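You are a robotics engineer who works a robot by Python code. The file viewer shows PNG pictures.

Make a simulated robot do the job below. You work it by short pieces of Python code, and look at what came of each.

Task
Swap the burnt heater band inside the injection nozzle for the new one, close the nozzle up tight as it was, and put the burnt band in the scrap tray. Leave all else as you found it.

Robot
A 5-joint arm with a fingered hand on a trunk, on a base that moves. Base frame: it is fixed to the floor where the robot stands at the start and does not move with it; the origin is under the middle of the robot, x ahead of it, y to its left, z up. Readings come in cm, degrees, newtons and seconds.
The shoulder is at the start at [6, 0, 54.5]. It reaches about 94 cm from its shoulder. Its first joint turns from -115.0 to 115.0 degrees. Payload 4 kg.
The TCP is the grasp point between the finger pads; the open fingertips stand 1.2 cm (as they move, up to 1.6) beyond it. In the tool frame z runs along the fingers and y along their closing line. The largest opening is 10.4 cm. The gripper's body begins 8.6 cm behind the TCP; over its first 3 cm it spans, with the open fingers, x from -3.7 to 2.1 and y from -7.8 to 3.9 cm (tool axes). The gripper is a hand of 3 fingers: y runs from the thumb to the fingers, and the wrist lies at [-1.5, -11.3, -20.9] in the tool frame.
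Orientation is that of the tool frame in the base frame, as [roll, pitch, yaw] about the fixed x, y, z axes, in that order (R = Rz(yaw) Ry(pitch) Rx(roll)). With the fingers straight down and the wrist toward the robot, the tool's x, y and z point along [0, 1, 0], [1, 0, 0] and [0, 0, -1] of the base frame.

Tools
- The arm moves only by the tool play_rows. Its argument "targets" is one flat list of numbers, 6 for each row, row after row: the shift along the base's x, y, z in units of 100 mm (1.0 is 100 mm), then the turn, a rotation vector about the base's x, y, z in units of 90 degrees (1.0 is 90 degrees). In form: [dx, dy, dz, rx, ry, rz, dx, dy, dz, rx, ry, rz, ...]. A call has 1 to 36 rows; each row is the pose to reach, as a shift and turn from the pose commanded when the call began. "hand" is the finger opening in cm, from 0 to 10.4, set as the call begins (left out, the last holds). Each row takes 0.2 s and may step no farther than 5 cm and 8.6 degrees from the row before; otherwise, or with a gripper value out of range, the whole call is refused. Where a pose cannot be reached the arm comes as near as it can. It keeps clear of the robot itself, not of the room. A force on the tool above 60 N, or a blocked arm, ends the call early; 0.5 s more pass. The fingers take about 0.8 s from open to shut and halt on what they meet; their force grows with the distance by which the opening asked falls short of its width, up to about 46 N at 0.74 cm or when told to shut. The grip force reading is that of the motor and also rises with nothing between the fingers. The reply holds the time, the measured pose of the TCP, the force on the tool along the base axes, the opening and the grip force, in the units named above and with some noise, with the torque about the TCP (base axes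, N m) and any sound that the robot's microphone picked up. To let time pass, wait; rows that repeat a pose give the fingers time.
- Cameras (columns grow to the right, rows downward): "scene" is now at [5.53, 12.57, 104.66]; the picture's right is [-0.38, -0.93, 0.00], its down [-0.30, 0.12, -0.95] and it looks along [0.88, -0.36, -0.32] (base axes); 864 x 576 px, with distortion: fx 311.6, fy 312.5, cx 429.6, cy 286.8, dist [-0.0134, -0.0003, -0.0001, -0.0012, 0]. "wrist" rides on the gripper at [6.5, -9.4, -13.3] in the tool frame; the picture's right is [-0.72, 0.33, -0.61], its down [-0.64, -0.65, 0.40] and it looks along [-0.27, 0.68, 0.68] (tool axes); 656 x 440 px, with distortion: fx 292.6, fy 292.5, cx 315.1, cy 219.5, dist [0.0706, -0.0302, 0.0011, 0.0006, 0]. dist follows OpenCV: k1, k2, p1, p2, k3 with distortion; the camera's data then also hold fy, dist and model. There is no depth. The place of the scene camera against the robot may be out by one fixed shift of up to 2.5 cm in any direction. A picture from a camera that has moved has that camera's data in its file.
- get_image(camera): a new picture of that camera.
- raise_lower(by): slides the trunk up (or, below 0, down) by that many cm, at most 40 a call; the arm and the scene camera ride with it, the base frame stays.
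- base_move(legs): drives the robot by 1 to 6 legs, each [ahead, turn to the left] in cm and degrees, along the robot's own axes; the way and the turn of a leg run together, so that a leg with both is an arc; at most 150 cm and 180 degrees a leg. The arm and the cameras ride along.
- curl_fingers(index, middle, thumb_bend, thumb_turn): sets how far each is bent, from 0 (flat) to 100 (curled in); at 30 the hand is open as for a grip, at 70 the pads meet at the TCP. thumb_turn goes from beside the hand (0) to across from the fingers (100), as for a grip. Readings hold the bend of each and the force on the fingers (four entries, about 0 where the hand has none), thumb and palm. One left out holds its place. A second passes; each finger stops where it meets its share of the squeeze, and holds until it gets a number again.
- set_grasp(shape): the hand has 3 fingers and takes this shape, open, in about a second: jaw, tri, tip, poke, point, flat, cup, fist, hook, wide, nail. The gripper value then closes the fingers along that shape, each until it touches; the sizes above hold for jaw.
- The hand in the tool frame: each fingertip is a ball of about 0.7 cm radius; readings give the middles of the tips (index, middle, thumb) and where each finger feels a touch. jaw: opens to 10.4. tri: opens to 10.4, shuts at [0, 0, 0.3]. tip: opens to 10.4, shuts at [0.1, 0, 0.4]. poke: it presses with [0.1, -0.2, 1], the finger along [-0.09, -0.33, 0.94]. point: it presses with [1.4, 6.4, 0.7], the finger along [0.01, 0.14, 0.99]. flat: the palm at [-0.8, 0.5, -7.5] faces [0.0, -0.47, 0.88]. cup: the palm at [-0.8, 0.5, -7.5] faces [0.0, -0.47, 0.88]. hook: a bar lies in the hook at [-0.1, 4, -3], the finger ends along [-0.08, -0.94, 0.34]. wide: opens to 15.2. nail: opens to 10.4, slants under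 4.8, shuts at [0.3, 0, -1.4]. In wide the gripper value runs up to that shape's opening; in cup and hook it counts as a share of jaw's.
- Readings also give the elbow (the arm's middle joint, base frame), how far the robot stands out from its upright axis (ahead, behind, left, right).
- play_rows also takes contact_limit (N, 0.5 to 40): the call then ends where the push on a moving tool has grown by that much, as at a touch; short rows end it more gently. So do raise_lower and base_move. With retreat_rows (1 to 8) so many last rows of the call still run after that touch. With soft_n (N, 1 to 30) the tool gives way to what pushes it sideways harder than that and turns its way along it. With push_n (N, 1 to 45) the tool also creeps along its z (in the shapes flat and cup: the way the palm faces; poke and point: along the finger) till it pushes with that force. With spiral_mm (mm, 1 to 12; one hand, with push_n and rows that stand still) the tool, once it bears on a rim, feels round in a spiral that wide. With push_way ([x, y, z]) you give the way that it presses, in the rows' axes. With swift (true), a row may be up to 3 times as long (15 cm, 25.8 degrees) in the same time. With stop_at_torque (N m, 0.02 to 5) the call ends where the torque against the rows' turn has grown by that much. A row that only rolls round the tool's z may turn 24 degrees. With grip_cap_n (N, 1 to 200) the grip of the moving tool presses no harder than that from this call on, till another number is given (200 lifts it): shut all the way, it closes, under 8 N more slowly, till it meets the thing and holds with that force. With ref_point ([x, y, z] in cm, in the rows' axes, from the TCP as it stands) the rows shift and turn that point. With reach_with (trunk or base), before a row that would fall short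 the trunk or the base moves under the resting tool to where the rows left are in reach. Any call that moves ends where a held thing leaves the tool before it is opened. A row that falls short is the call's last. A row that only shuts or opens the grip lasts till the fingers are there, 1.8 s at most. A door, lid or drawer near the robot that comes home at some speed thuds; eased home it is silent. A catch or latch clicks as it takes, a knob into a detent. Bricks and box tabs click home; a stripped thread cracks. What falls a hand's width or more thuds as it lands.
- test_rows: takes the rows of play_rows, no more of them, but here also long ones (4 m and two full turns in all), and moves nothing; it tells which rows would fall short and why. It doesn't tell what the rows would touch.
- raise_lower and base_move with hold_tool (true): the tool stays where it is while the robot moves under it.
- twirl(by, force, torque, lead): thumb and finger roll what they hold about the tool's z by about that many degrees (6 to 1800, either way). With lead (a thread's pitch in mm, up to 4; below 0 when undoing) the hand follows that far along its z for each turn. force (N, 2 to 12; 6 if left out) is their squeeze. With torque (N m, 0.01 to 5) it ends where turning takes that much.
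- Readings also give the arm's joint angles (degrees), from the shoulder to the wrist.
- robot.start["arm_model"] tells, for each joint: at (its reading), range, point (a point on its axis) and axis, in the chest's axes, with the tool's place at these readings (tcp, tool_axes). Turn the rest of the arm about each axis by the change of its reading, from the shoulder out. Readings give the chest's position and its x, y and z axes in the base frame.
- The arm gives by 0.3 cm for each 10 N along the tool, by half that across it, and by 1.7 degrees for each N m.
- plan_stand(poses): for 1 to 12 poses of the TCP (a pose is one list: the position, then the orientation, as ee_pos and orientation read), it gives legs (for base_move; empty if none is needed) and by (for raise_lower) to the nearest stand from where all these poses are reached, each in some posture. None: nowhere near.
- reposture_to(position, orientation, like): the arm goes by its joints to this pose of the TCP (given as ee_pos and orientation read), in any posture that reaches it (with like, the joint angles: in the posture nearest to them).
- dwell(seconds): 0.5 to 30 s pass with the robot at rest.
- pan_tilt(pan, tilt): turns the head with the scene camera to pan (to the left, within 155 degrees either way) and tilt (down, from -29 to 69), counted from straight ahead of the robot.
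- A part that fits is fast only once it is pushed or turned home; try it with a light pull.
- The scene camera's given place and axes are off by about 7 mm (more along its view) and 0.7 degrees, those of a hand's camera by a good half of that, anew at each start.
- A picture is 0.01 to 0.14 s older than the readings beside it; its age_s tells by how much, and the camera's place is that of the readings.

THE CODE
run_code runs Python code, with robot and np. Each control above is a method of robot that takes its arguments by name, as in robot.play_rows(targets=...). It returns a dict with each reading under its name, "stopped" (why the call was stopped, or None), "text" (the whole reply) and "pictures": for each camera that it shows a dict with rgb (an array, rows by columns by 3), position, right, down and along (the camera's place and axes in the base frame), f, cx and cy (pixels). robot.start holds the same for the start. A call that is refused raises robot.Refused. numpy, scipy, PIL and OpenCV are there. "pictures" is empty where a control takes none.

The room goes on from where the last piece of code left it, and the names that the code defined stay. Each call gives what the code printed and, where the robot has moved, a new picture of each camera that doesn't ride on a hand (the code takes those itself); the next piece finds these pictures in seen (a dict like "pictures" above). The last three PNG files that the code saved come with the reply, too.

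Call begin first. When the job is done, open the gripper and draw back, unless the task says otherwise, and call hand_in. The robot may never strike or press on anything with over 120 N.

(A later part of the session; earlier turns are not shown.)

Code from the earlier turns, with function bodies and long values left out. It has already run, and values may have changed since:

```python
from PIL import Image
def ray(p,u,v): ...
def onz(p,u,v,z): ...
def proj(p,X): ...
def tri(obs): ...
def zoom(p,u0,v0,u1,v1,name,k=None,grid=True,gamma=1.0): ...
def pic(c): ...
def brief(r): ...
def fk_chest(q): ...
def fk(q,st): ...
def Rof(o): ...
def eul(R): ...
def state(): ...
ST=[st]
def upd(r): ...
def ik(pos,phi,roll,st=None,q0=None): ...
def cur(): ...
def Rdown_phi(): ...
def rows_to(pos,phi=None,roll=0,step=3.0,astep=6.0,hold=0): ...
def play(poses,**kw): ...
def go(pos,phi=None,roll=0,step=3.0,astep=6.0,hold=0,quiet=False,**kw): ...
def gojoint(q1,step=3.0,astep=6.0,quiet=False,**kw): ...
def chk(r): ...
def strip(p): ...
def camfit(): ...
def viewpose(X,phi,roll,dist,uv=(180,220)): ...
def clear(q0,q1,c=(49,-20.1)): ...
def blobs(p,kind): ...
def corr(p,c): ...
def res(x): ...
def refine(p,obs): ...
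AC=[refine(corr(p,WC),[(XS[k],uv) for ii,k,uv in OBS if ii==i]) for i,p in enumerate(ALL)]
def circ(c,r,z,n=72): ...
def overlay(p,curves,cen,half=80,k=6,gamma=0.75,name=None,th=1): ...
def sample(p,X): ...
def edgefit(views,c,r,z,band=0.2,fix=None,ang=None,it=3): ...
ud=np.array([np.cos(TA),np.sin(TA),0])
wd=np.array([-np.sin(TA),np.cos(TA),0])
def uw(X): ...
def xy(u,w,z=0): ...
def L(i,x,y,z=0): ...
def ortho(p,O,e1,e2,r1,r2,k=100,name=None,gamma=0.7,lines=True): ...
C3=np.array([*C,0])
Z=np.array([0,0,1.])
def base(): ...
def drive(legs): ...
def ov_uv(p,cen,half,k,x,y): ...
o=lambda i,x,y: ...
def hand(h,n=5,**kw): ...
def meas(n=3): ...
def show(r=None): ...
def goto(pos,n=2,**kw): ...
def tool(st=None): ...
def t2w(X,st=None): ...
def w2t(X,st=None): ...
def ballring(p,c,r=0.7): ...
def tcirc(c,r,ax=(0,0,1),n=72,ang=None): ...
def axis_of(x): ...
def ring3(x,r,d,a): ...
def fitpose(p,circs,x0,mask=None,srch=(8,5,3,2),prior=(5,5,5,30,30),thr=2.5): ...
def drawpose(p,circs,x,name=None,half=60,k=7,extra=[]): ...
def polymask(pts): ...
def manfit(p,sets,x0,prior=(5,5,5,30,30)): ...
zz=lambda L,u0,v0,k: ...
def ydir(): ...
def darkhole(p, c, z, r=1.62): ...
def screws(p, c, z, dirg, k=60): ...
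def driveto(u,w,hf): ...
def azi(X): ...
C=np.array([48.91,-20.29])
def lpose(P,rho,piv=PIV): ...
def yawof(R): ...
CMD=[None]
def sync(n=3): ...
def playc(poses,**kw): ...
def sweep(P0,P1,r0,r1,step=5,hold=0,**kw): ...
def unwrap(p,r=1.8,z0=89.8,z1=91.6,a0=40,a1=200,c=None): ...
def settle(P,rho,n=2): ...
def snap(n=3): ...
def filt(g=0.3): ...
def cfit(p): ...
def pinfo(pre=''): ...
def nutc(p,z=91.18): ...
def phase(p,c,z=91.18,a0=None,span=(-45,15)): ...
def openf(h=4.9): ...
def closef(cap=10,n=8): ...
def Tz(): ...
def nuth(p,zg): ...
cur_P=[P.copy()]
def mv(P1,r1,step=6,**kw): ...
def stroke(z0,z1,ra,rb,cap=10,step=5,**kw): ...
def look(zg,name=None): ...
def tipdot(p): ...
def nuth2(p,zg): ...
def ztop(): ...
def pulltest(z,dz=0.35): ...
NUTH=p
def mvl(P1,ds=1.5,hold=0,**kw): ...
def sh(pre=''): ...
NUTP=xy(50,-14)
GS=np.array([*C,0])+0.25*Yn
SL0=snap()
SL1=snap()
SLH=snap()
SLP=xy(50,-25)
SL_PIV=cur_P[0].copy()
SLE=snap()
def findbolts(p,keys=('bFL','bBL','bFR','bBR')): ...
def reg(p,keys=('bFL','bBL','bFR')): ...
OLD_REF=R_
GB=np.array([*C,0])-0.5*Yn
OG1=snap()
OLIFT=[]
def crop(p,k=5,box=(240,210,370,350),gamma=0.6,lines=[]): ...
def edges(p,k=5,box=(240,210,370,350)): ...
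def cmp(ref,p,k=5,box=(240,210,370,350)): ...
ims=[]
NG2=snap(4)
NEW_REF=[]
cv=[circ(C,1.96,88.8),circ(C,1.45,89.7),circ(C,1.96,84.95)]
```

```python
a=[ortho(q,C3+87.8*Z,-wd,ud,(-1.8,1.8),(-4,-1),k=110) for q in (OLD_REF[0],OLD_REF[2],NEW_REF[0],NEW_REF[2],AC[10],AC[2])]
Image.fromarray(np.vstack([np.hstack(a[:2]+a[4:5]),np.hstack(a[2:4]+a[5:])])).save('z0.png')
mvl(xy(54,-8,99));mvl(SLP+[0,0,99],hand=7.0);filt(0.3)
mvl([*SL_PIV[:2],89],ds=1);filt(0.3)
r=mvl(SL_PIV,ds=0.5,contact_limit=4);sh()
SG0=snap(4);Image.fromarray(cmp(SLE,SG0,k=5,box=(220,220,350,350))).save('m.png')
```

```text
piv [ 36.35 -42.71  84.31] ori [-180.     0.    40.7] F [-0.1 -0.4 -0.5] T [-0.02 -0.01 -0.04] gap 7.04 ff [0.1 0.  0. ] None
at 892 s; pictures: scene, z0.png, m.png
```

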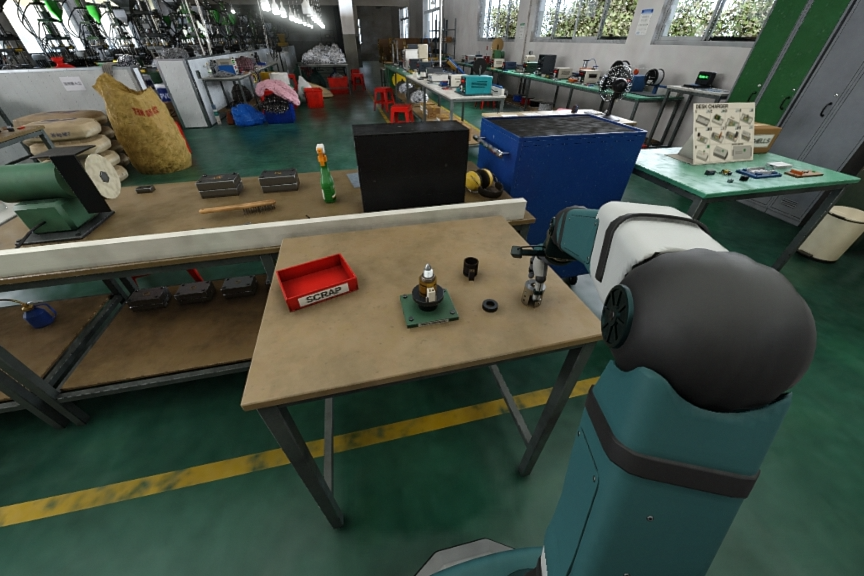

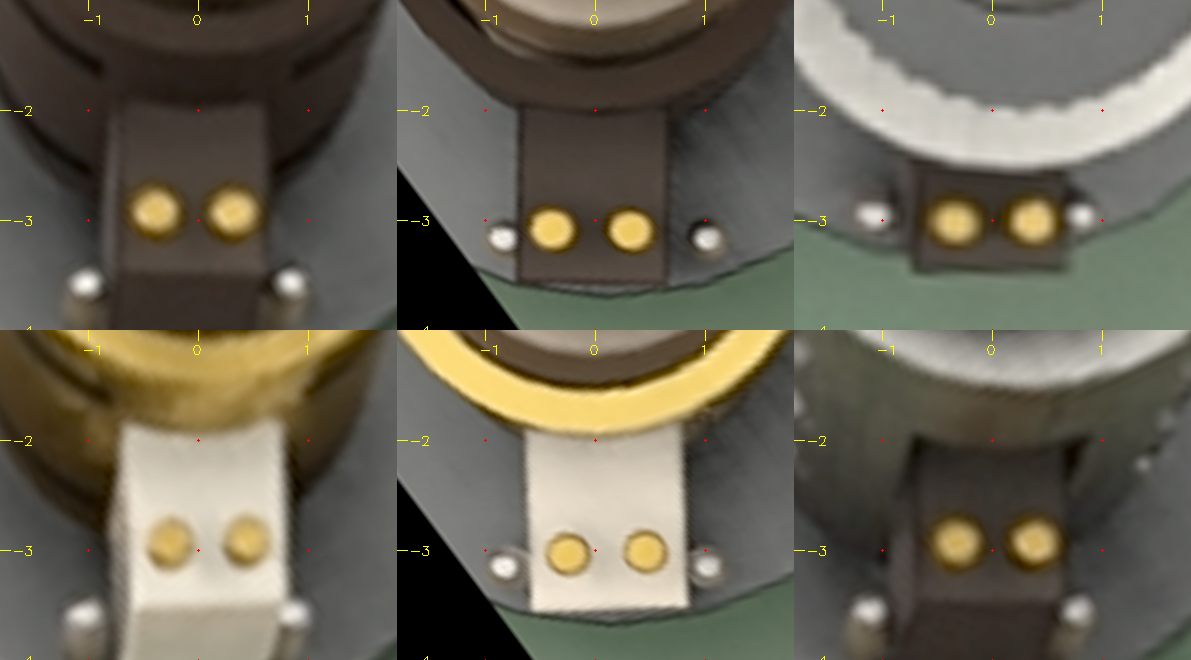

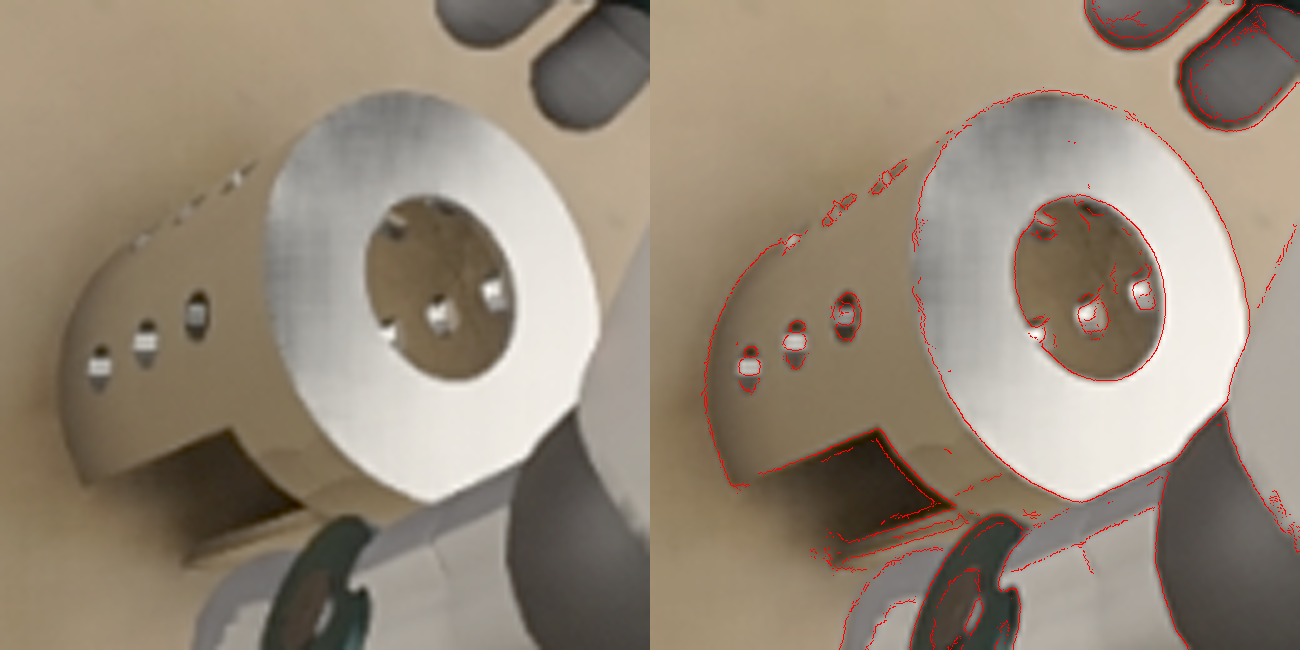

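```python
closef(14);robot.dwell(seconds=3);meas(1);sh()
mvl(cur_P[0]+[0,0,1],ds=0.2);mvl([*cur_P[0][:2],100],ds=1);filt(0.2)
mvl(GS+[0,0,100],ds=1);filt(0.2);sh()
SG1=snap(4);Image.fromarray(cmp(SLH,SG1,k=4,box=(190,220,350,360))).save('m.png')
print(ST[0]['fingertips'],SLH['st']['fingertips'])
```

```text
piv [ 36.36 -42.72  84.31] ori [179.9   0.   40.7] F [-0.1 -0.   0. ] T [0.02 0.   0.01] gap 3.73 ff [5.2 4.7 9.6] None
 piv [ 49.24 -20.26 100.08] ori [-179.9   -0.1   67. ] F [ 0.2 -0.2 -1.5] T [0.   0.02 0.01] gap 3.69 ff [ 7.6  6.3 13.1] None
[[0.86, 2.21, 0.41], [-0.87, 2.23, 0.28], [-0.01, -3.12, 0.3]] [[0.91, 2.38, 0.44], [-0.88, 2.24, 0.45], [0.0, -3.06, 0.36]]
at 910 s; pictures: scene, m.png
```

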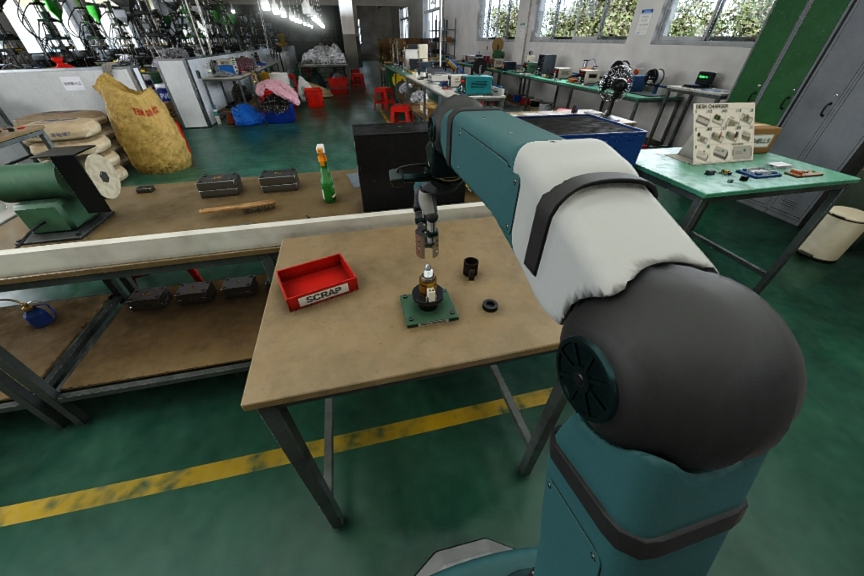

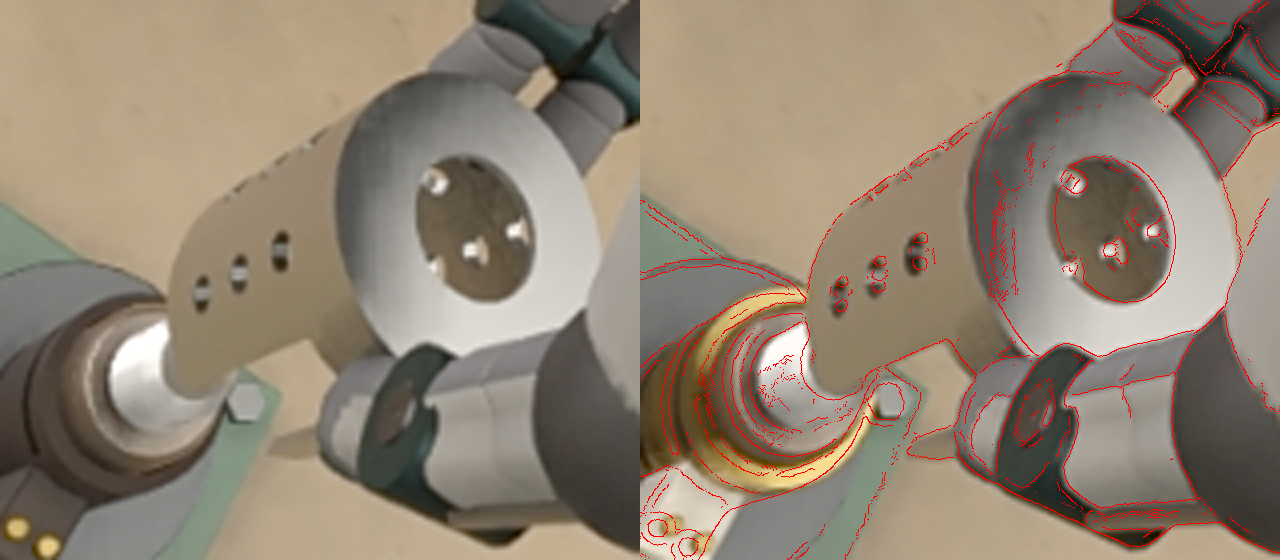

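```python
mv(GS+[0,0,98],-1.0);filt(0.2)
ims=[]
for z in (94.5,92.8,91.5,90.2):
    r=mvl(GS+[0,0,z],ds=0.25,hold=2,contact_limit=4);sh()
    q=snap();ims.append(crop(q,k=4,box=(200,225,345,365)))
    if r['stopped']:break
while len(ims)<4: ims.append(ims[0]*0)
Image.fromarray(np.vstack([np.hstack(ims[:2]),np.hstack(ims[2:])])).save('m.png')
```

```text
piv [ 49.02 -20.3   94.49] ori [179.9   0.5  67.9] F [ 0.   0.3 -1.1] T [ 0.04  0.02 -0.04] gap 3.69 ff [ 7.5  6.1 12.3] None
>> stopped in row 7: the force on the tool changed by as much as was asked; the commanded pose now lies on the row's line, as far along as the tool got
 piv [ 49.1  -20.22  93.35] ori [179.8   0.5  67.9] F [0.3 0.4 1.2] T [-0.05 -0.03  0.  ] gap 3.57 ff [ 7.4  6.2 12.4] stopped in row 7: the force on
at 917 s; pictures: scene, m.png
```

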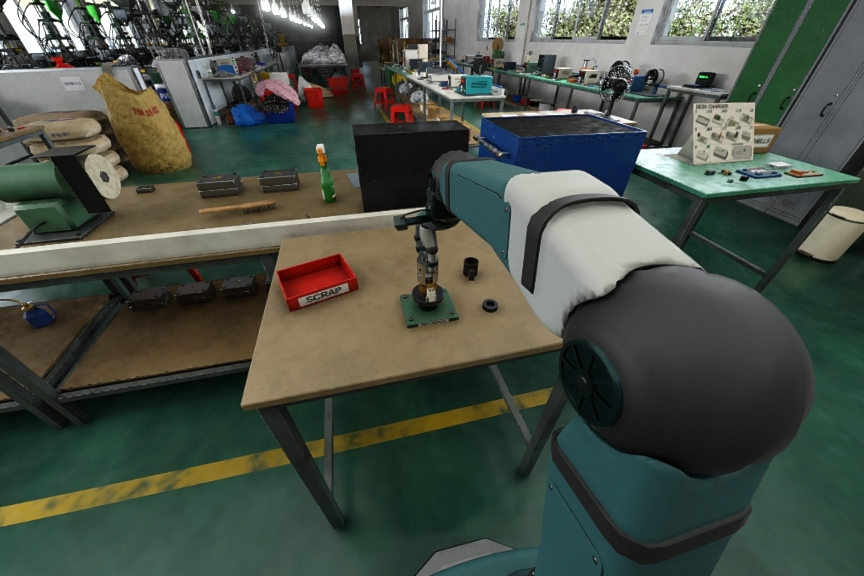

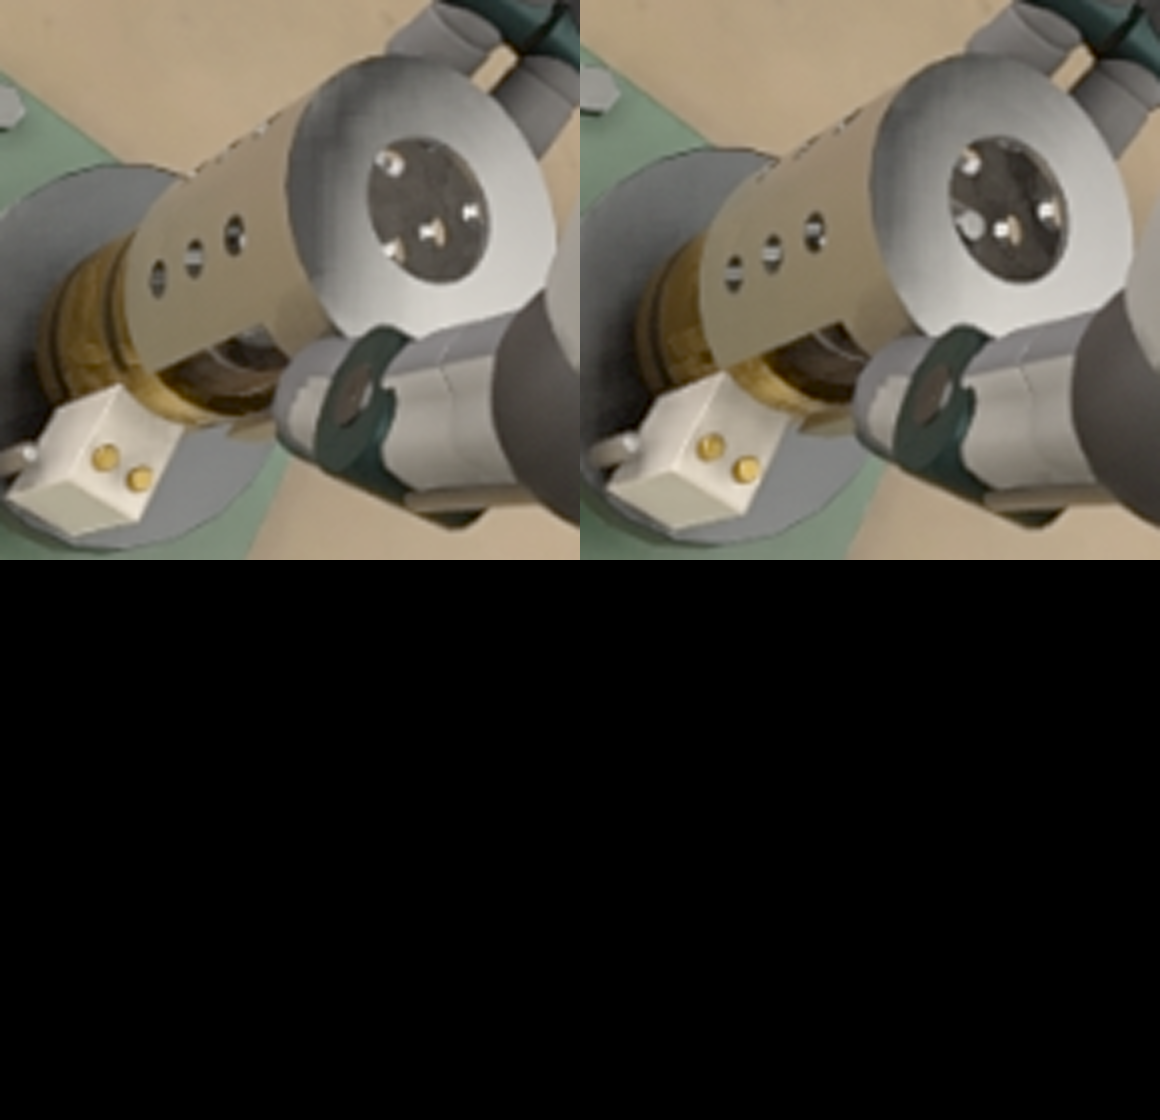

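```python
mvl(cur_P[0]+[0,0,0.7],ds=0.25,hold=2);sh()
SG2,k_,d_=reg(snap(5),keys=('bBL','bFL'));print(k_,d_)
SLC=[(2.35,0,'edge','all'),(1.12,0,'edge','all'),(2.35,5.1,'edge','near')]
TM2=polymask([(262,335),(270,310),(284,303),(298,302),(333,295),(335,250),(400,200),(400,400),(262,400)])
q0=reg(SL0,keys=('bBL',))[0]
print(edgefit([SLE],SLP[:2]-0.25*np.array([np.cos(np.radians(-49)),np.sin(np.radians(-49))]),1.12,85.1,band=0.3,fix=np.array([0,0,0,1],bool)))
x0,e,n,_=fitpose(q0,SLC,[*C,90.0,0,0],mask=TM2,srch=(2,1.5),prior=(1,1,0.02,5,5));print('seated',(x0[:2]-C).round(2),x0[2:].round(2),e,n)
c=t2w(w2t([*C,90.0],SL1['st'])+[0,0,0.15])
x,e,n,_=fitpose(SG2,SLC,[*c,0,0],mask=TM2,srch=(4,3,2,1.5),prior=(1,1,1,10,10));print((x[:2]-C).round(2),x[2:].round(2),e,n)
b=x[:3]-5.1*axis_of(x);print('bottom',(b[:2]-C).round(2),b[2])
Image.fromarray(np.hstack([drawpose(q0,SLC,x0,half=75,k=4),drawpose(SG2,SLC,x,half=75,k=4,extra=[circ(C,1.96,88.8),circ(C,3.676,84.85)])])).save('m.png')
```

```text
piv [ 49.11 -20.43  94.07] ori [179.9   0.5  67.9] F [-0.2  0.1 -1.4] T [ 0.02 -0.01  0.02] gap 3.57 ff [ 7.1  5.7 12.3] None
['bBL', 'bFL'] [ 0.08  0.   -0.04]
(array([ 36.02542002, -42.36139751,   1.05941025,  85.1       ]), np.float64(0.000590578590007107), 72)
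seated [-0.07 -0.03] [90.    0.51 -0.08] 0.43724171160630876 152
[0.05 0.01] [94.58  1.19 -0.53] 0.2658538864803237 168
bottom [-0.06  0.05] 89.48410167491804
at 919 s; pictures: scene, m.png
```

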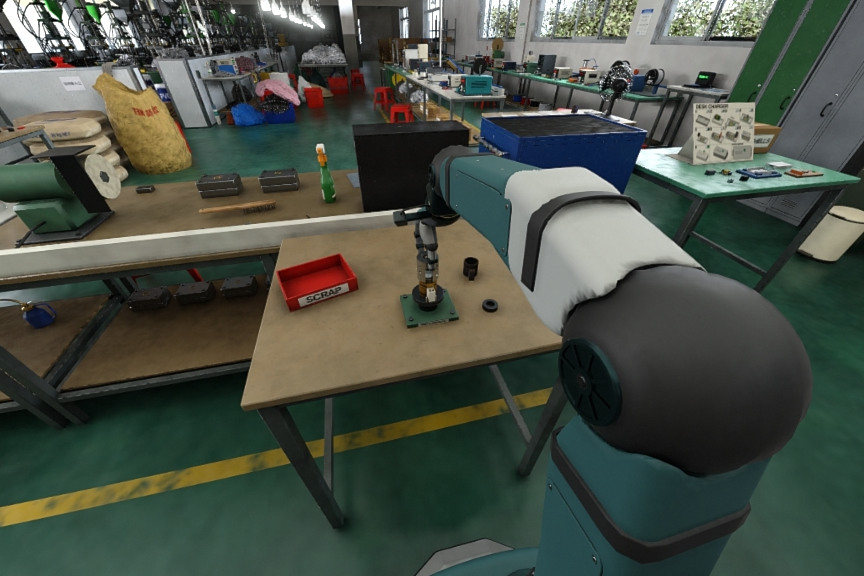

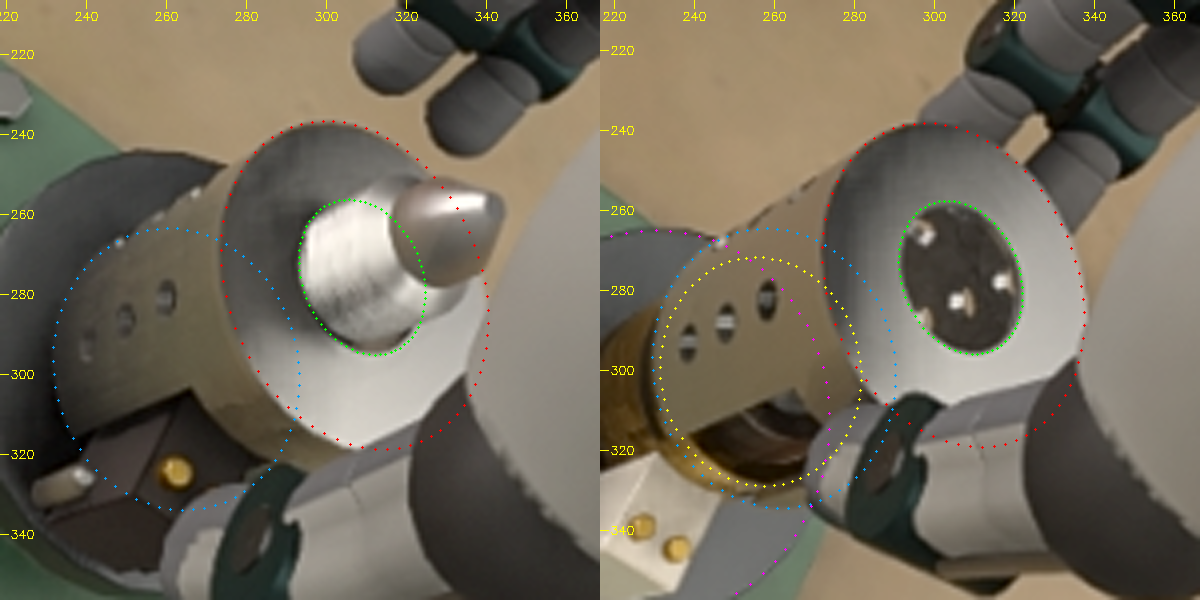

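```python
SXY=cur_P[0][:2]+[0.06,-0.11]
mvl([*SXY,cur_P[0][2]],hold=1)
ims=[]
for z in (92.7,91.5,90.2):
    r=mvl([*SXY,z],ds=0.2,hold=2,contact_limit=4);sh()
    q=snap();ims.append(crop(q,k=4,box=(200,225,345,365)))
    if r['stopped']:break
meas(3);sh()
Image.fromarray(np.hstack(ims)).save('m.png')
```

```text
piv [ 49.33 -20.58  92.6 ] ori [179.9   0.5  67.8] F [-0.2 -0.  -1.6] T [ 0.03 -0.02  0.01] gap 3.6 ff [ 6.4  6.4 12.8] None
 piv [ 49.11 -20.63  91.46] ori [179.9   0.5  67.8] F [ 0.1  0.  -1. ] T [0.03 0.01 0.02] gap 3.6 ff [ 6.5  6.4 12.8] None
 piv [ 49.24 -20.48  90.21] ori [179.9   0.5  67.9] F [ 0.2 -0.2 -1.1] T [ 0.02  0.   -0.01] gap 3.6 ff [ 7.3  6.6 12.6] None
 piv [ 49.25 -20.48  90.21] ori [179.9   0.5  67.9] F [ 0.1 -0.2 -1.2] T [ 0.01 -0.01  0.  ] gap 3.61 ff [ 8.   7.  12.5] None
at 929 s; pictures: scene, m.png
```

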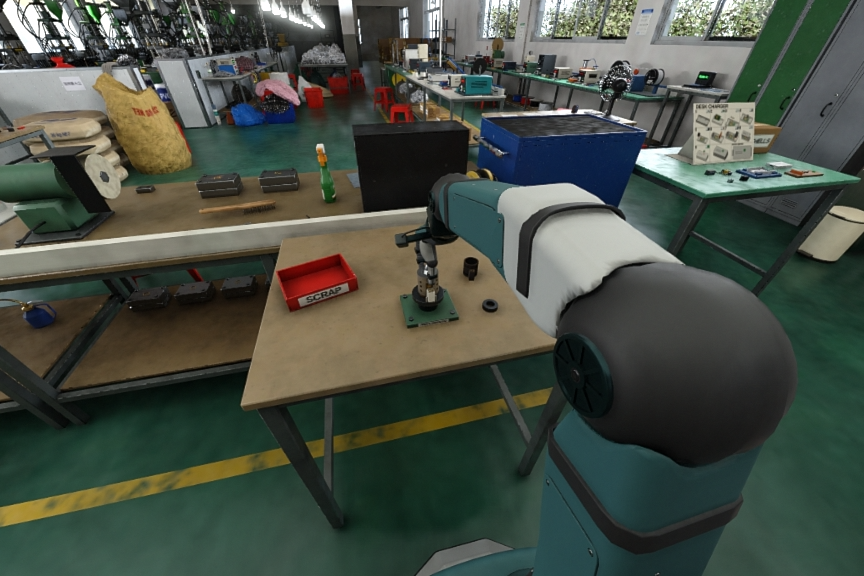

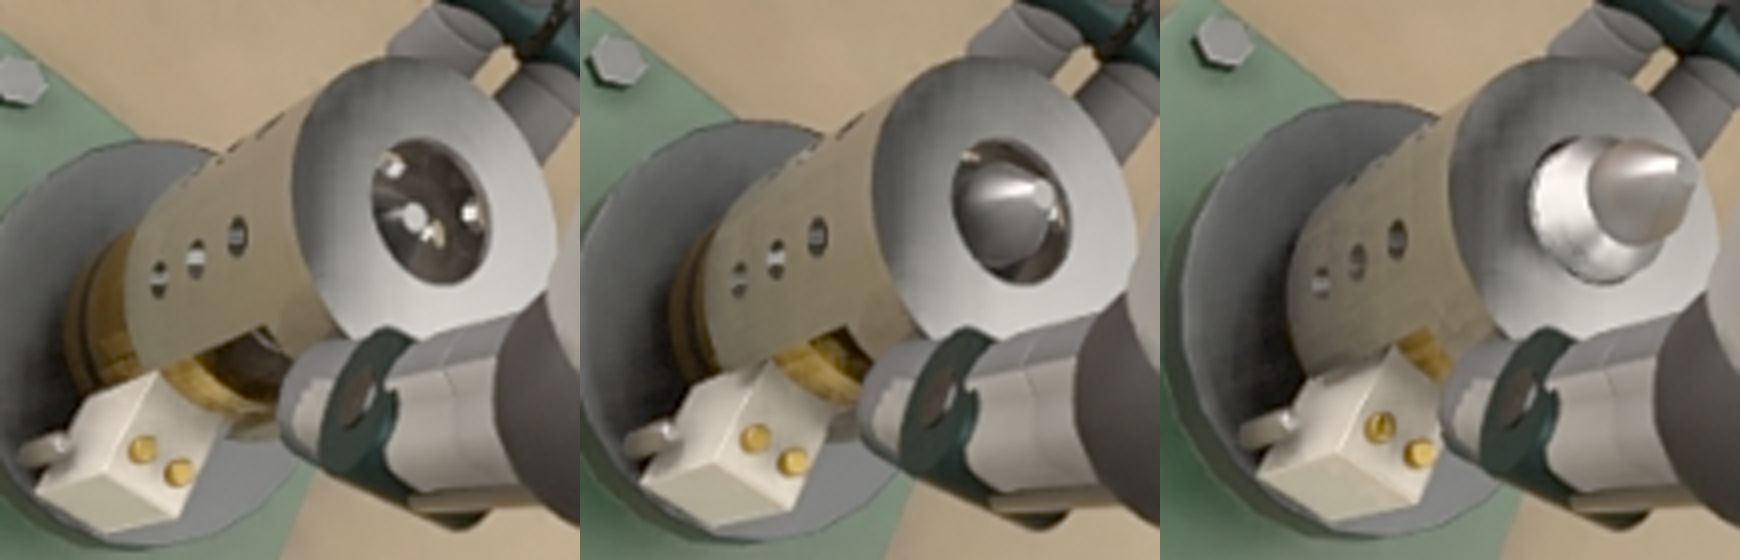

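```python
r=mvl([*SXY,88.8],ds=0.2,hold=2,contact_limit=4);sh();meas(1);sh()
r=playc([CMD[0]]*6,hand=7.0);sh()
SG3=snap(4)
Image.fromarray(cmp(SL0,SG3,k=4,box=(200,215,360,360))).save('m.png')
mvl([*cur_P[0][:2],97],ds=0.7,grip_cap_n=200,contact_limit=5);mv(cur_P[0],0);filt(0.3)
q,k_,d_=reg(snap(4));print(k_,d_);SLEEVE_ON=q
print(edgefit([q],C,2.35,90.01,band=0.25,fix=np.array([0,0,1,1],bool))[0][:2]-C)
overlay(q,[circ(C,2.35,90.01),circ(C,3.676,84.85),circ(C,0.23,92.82,12)],[*C,88.5],half=70,k=6,name='z0.png')
```

```text
>> stopped in row 7: the force on the tool changed by as much as was asked; the commanded pose now lies on the row's line, as far along as the tool got
 piv [ 49.44 -20.53  89.32] ori [179.9   0.5  67.9] F [0.  1.  0.5] T [-0.02  0.    0.01] gap 3.66 ff [ 8.6  7.1 13.3] stopped in row 7: the force on
 piv [ 49.44 -20.53  89.32] ori [179.9   0.5  67.8] F [-0.1 -0.1 -0.2] T [-0.02 -0.01  0.03] gap 3.69 ff [ 8.7  7.1 13.3] None
 piv [ 49.44 -20.53  89.32] ori [179.9   0.5  67.8] F [-0.  -0.1 -0. ] T [ 0.03  0.03 -0.03] gap 6.89 ff [0.  0.  0.1] None
['bFL', 'bBL', 'bFR'] [ 0.02 -0.1  -0.03]
[-0.03925375  0.06562185]
at 938 s; pictures: scene, m.png, z0.png
```

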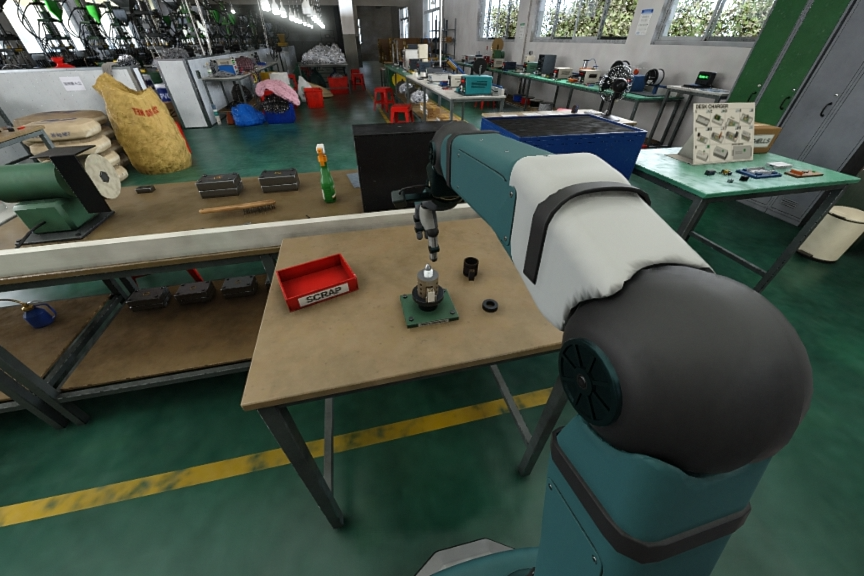

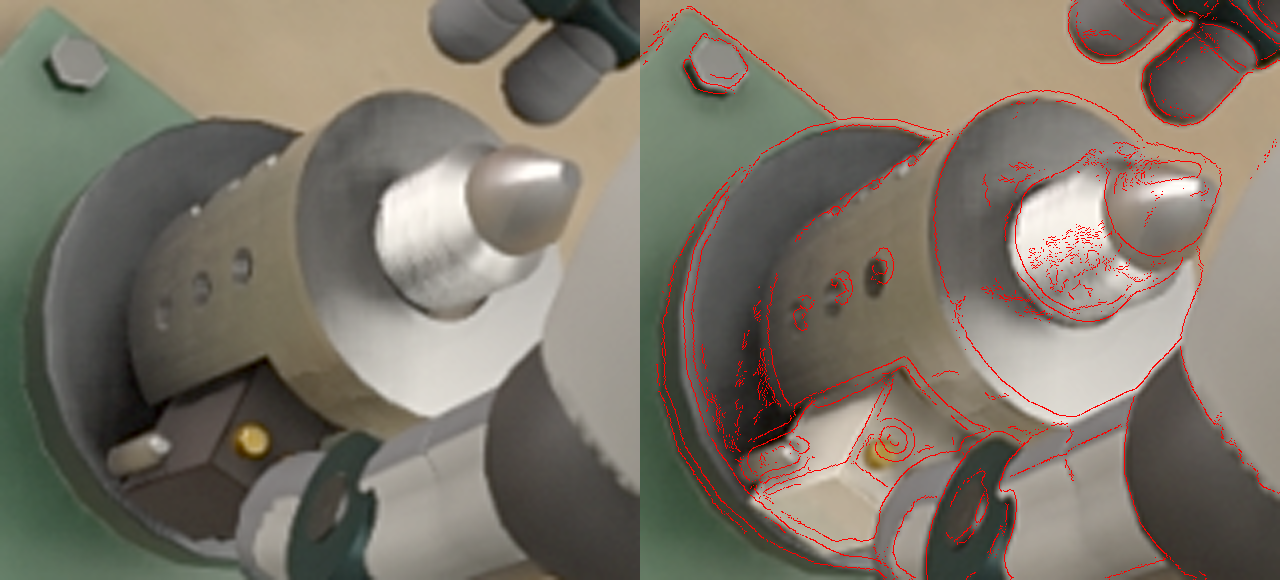

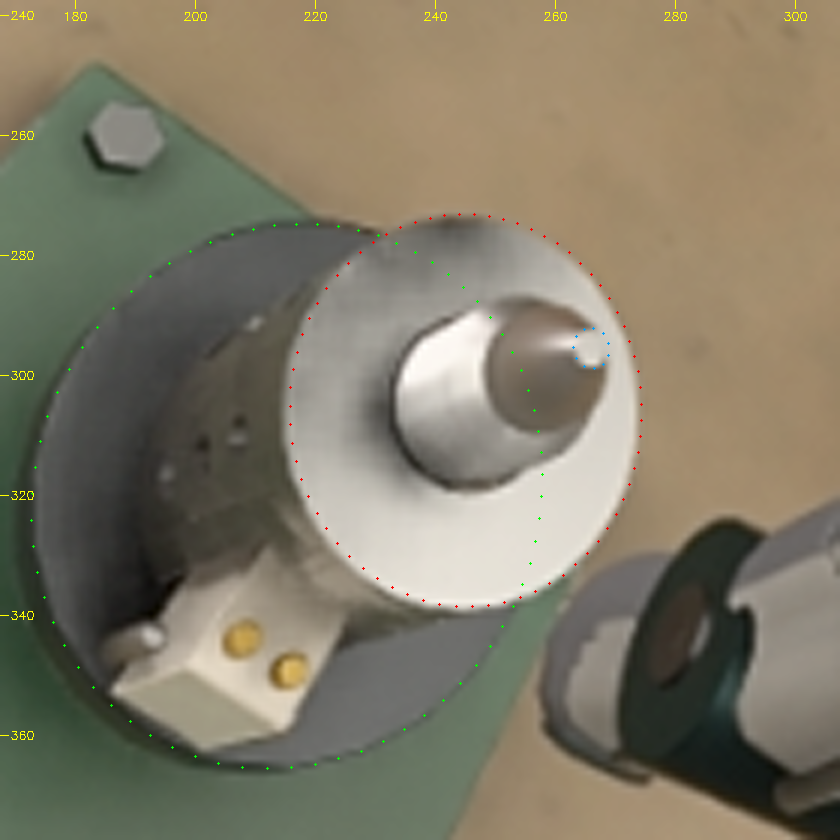

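```python
mvl(NUTP+[0,0,97]);upd(robot.set_grasp(shape='tip'));playc([CMD[0]]*4,hand=4.9);filt(0.3)
cs=[];NVW=[]
for P1 in (NUTP+[0,0,88],NUTP+[0,0,85.5]-3*wd,NUTP+[0,0,84]):
    mvl(P1);filt(0.3);q=snap();NVW.append(q)
g=NUTP[:2]-0.2*np.array([np.cos(np.radians(-38.5)),np.sin(np.radians(-38.5))])
print(edgefit(NVW,g,1.03,81.35,band=0.3))
for q in NVW:
    x=edgefit([q],g,1.03,81.35,band=0.35,fix=np.array([0,0,0,1],bool))[0];print(x);cs.append(x[:2])
NC=np.mean(cs,0)
Image.fromarray(np.hstack([overlay(q,[circ(NC,1.8,81.35),circ(NC,1.03,81.35)],[*NC,81],half=50,k=4) for q in NVW])).save('m.png')
```

```text
(array([ 40.41913308, -32.63665833,   1.04284945,  80.94414659]), np.float64(0.003011676694483212), 215)
[ 40.44409286 -32.3765938    1.02069719  81.35      ]
[ 40.31505091 -32.44863438   1.02307841  81.35      ]
[ 40.31799994 -32.37567159   1.01468954  81.35      ]
at 949 s; pictures: scene, m.png
```

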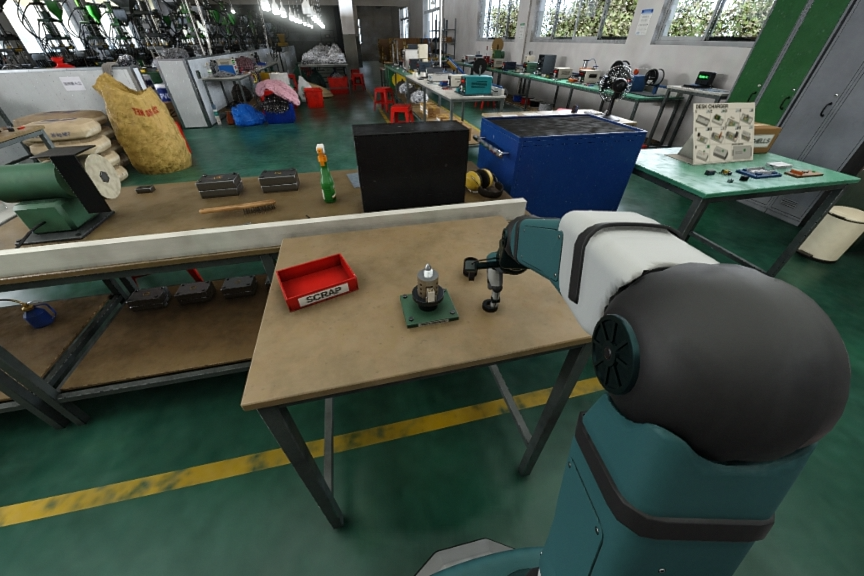

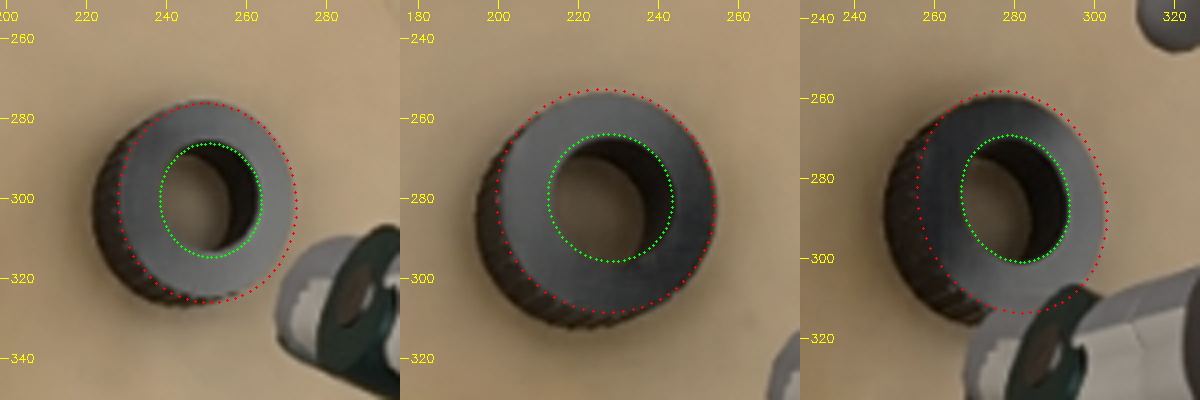

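```python
Yt=np.array([np.cos(np.radians(-38.5)),np.sin(np.radians(-38.5))])
GT=np.array([40.37,-32.42])+0.13*Yt
mvl([*GT,82.5],ds=1);filt(0.3)
r=mvl([*GT,80.9],ds=0.25,hold=1,contact_limit=3);sh()
q=snap(4);Image.fromarray(cmp(NUTH,q,k=6,box=(255,225,355,325))).save('m.png')
```

```text
piv [ 40.4  -32.43  80.96] ori [-179.8   -0.1   51.3] F [-0.6 -0.2  0.7] T [-0.02 -0.01 -0.01] gap 4.74 ff [0. 0. 0.] None
at 952 s; pictures: scene, m.png
```

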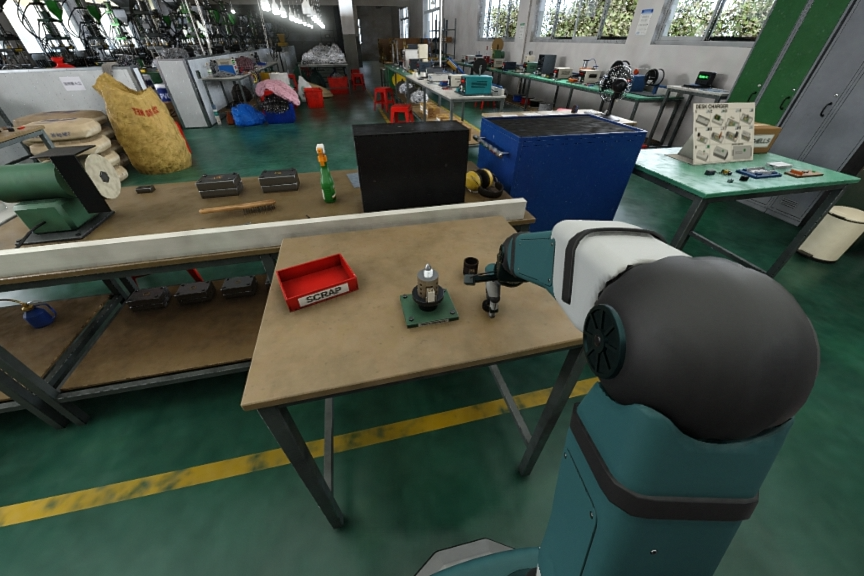

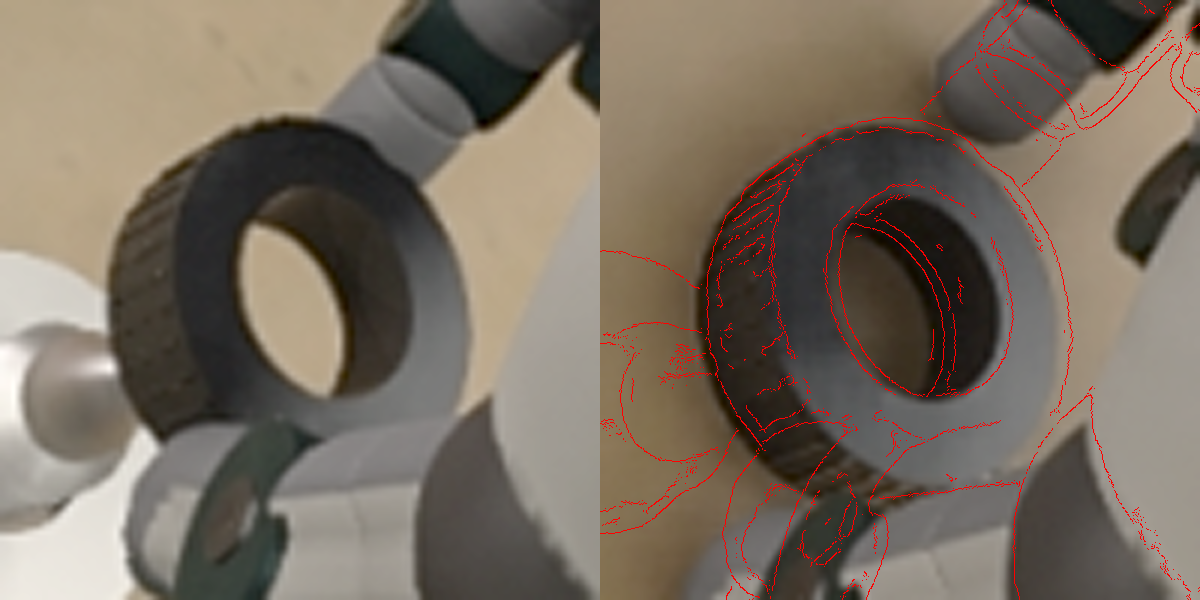

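```python
r=mvl([*GT,80.78],ds=0.1,hold=2,contact_limit=2);sh()
closef(10);robot.dwell(seconds=3);meas(1);sh()
mvl(cur_P[0]+[0,0,1],ds=0.2);mvl([*GT,96],ds=1);filt(0.2)
mvl([*C,95.7],ds=1);filt(0.2);sh()
q,k_,d_=reg(snap(5));print(k_,d_);NQ=q
NTC=[(1.8,0,'edge','all'),(1.03,0,'edge','all'),(1.03,1.2,'edge','far'),(1.8,1.2,'edge','near')]
TM3=polymask([(272,335),(274,304),(284,293),(298,291),(333,290),(337,250),(400,200),(400,400),(272,400)])
for qq in (reg(NUTH)[0],q):
    x,e,n,_=fitpose(qq,NTC,[*t2w([0,-0.1,-0.15],qq['st']),0,0],mask=TM3,srch=(3,2,1.5),prior=(1,1,1,10,10));print((x[:2]-C).round(2),x[2:].round(2),e,n,w2t(x[:3],qq['st']).round(2))
drawpose(q,NTC,x,'z0.png',half=60,k=7,extra=[circ(C,2.35,90.01)])
Image.fromarray(cmp(NUTH,q,k=5,box=(220,225,350,345))).save('m.png')
```

```text
piv [ 40.54 -32.48  80.86] ori [-179.8   -0.1   51.3] F [ 0.2 -0.1  0.1] T [-0.03 -0.05 -0.04] gap 4.74 ff [0.6 0.  0. ] None
 piv [ 40.57 -32.46  80.87] ori [-179.9   -0.1   51.4] F [0.3 0.4 1.1] T [0.01 0.   0.01] gap 2.83 ff [11.   0.   9.6] None
 piv [ 48.89 -20.29  95.8 ] ori [-179.7    0.1   67.2] F [ 0.2 -0.2 -0.5] T [-0.04  0.03 -0.02] gap 2.87 ff [9.6 0.1 9.4] None
['bFL', 'bBL', 'bFR'] [ 0.1   0.03 -0.05]
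[-0.01 -0.11] [96.28 -0.02  0.68] 0.2117996031242251 201 [ 0.08  0.03 -0.18]
[ 0.1  -0.15] [96.02  0.77  0.21] 0.23105661562609137 204 [-0.14  0.17  0.17]
at 967 s; pictures: scene, z0.png, m.png
```

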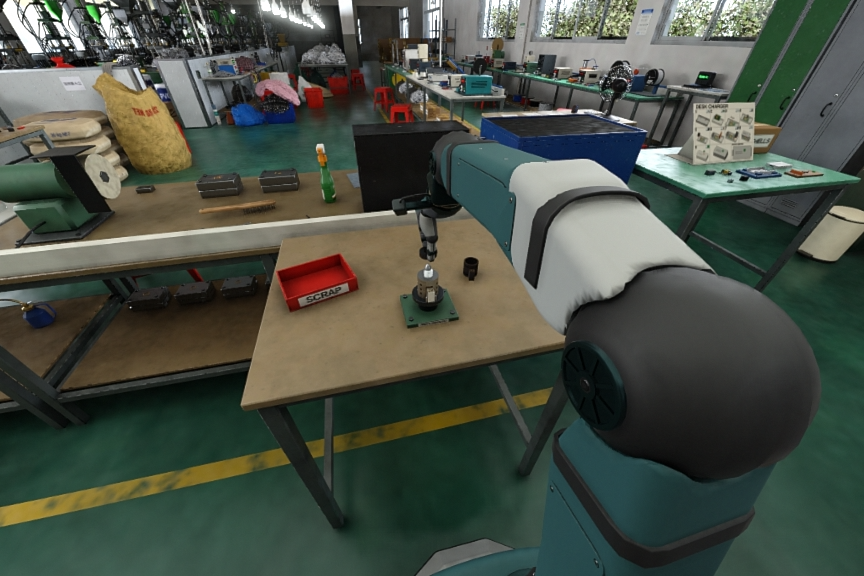

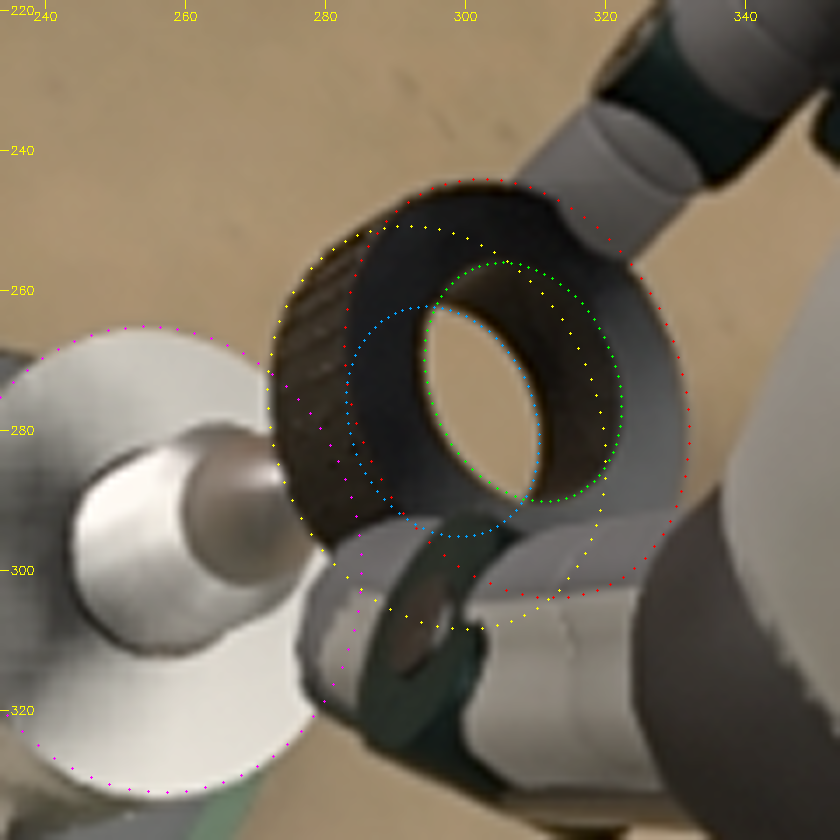

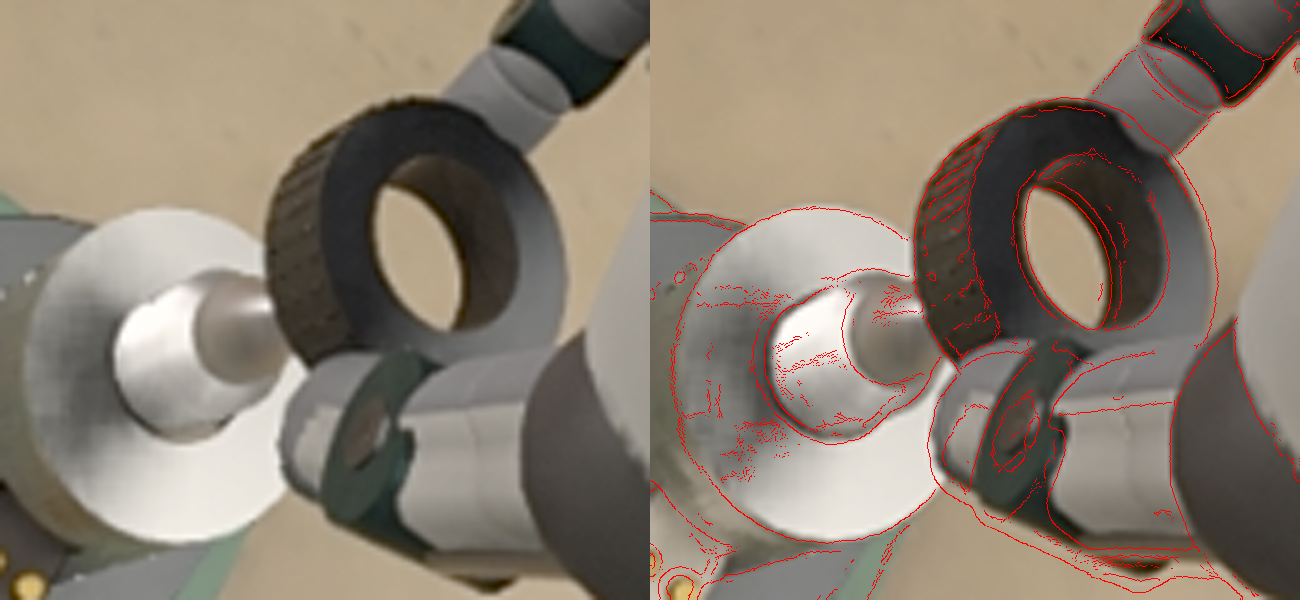

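```python
NXY=C+[-0.05,0.04]
for z in (93.0,92.0,91.0):
    r=mvl([*NXY,z],ds=0.2,hold=2,contact_limit=3.5);pinfo(r['stopped'] and 'STOP')
    if r['stopped']:break
meas(1);pinfo()
q,k_,d_=reg(snap(5),keys=('bBL','bFL'));print(k_,d_)
NTC2=[(1.8,0,'edge','all'),(1.8,1.2,'edge','near'),(1.03,0,'edge','all')]
x,e,n,_=fitpose(q,NTC2,[*t2w([0,0,0.1]),0,0],mask=TM3,srch=(3,2,1.5),prior=(1,1,1,10,10));print((x[:2]-C).round(2),x[2:].round(2),e,n)
drawpose(q,NTC2,x,'z0.png',half=60,k=7,extra=[circ(C,2.35,90.01)])
```

```text
None piv [-0.04, -0.03, 93.21] yaw 0.2 F [-0.4 -0.3 -0.3] T [-0.02  0.03  0.02] Tz 0.02 ff [9.5 0.  9.5] tips [0.04 2.25 0.38] [ 0.03 -2.21  0.3 ]
None piv [0.12, 0.11, 91.96] yaw 0.2 F [ 0.1 -0.1 -0.5] T [ 0.   -0.02 -0.04] Tz -0.04 ff [9.6 0.  9.6] tips [0.04 2.25 0.38] [ 0.03 -2.21  0.3 ]
>> stopped in row 5: the force on the tool changed by as much as was asked; the commanded pose now lies on the row's line, as far along as the tool got
STOP piv [-0.13, 0.01, 91.4] yaw 0.2 F [-0.2 -0.1  1. ] T [ 0.01 -0.01 -0.01] Tz -0.01 ff [10.   0.   9.9] tips [0.04 2.25 0.38] [ 0.03 -2.21  0.3 ]
 piv [-0.13, 0.01, 91.4] yaw 0.2 F [0.2 0.1 1. ] T [-0.01 -0.03  0.  ] Tz -0.0 ff [ 9.9  0.1 10. ] tips [0.04 2.25 0.38] [ 0.03 -2.21  0.3 ]
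['bBL', 'bFL'] [ 0.06  0.01 -0.03]
[ 0.03 -0.05] [91.74  0.53 -0.27] 0.23423901436332706 160
at 975 s; pictures: scene, z0.png
```

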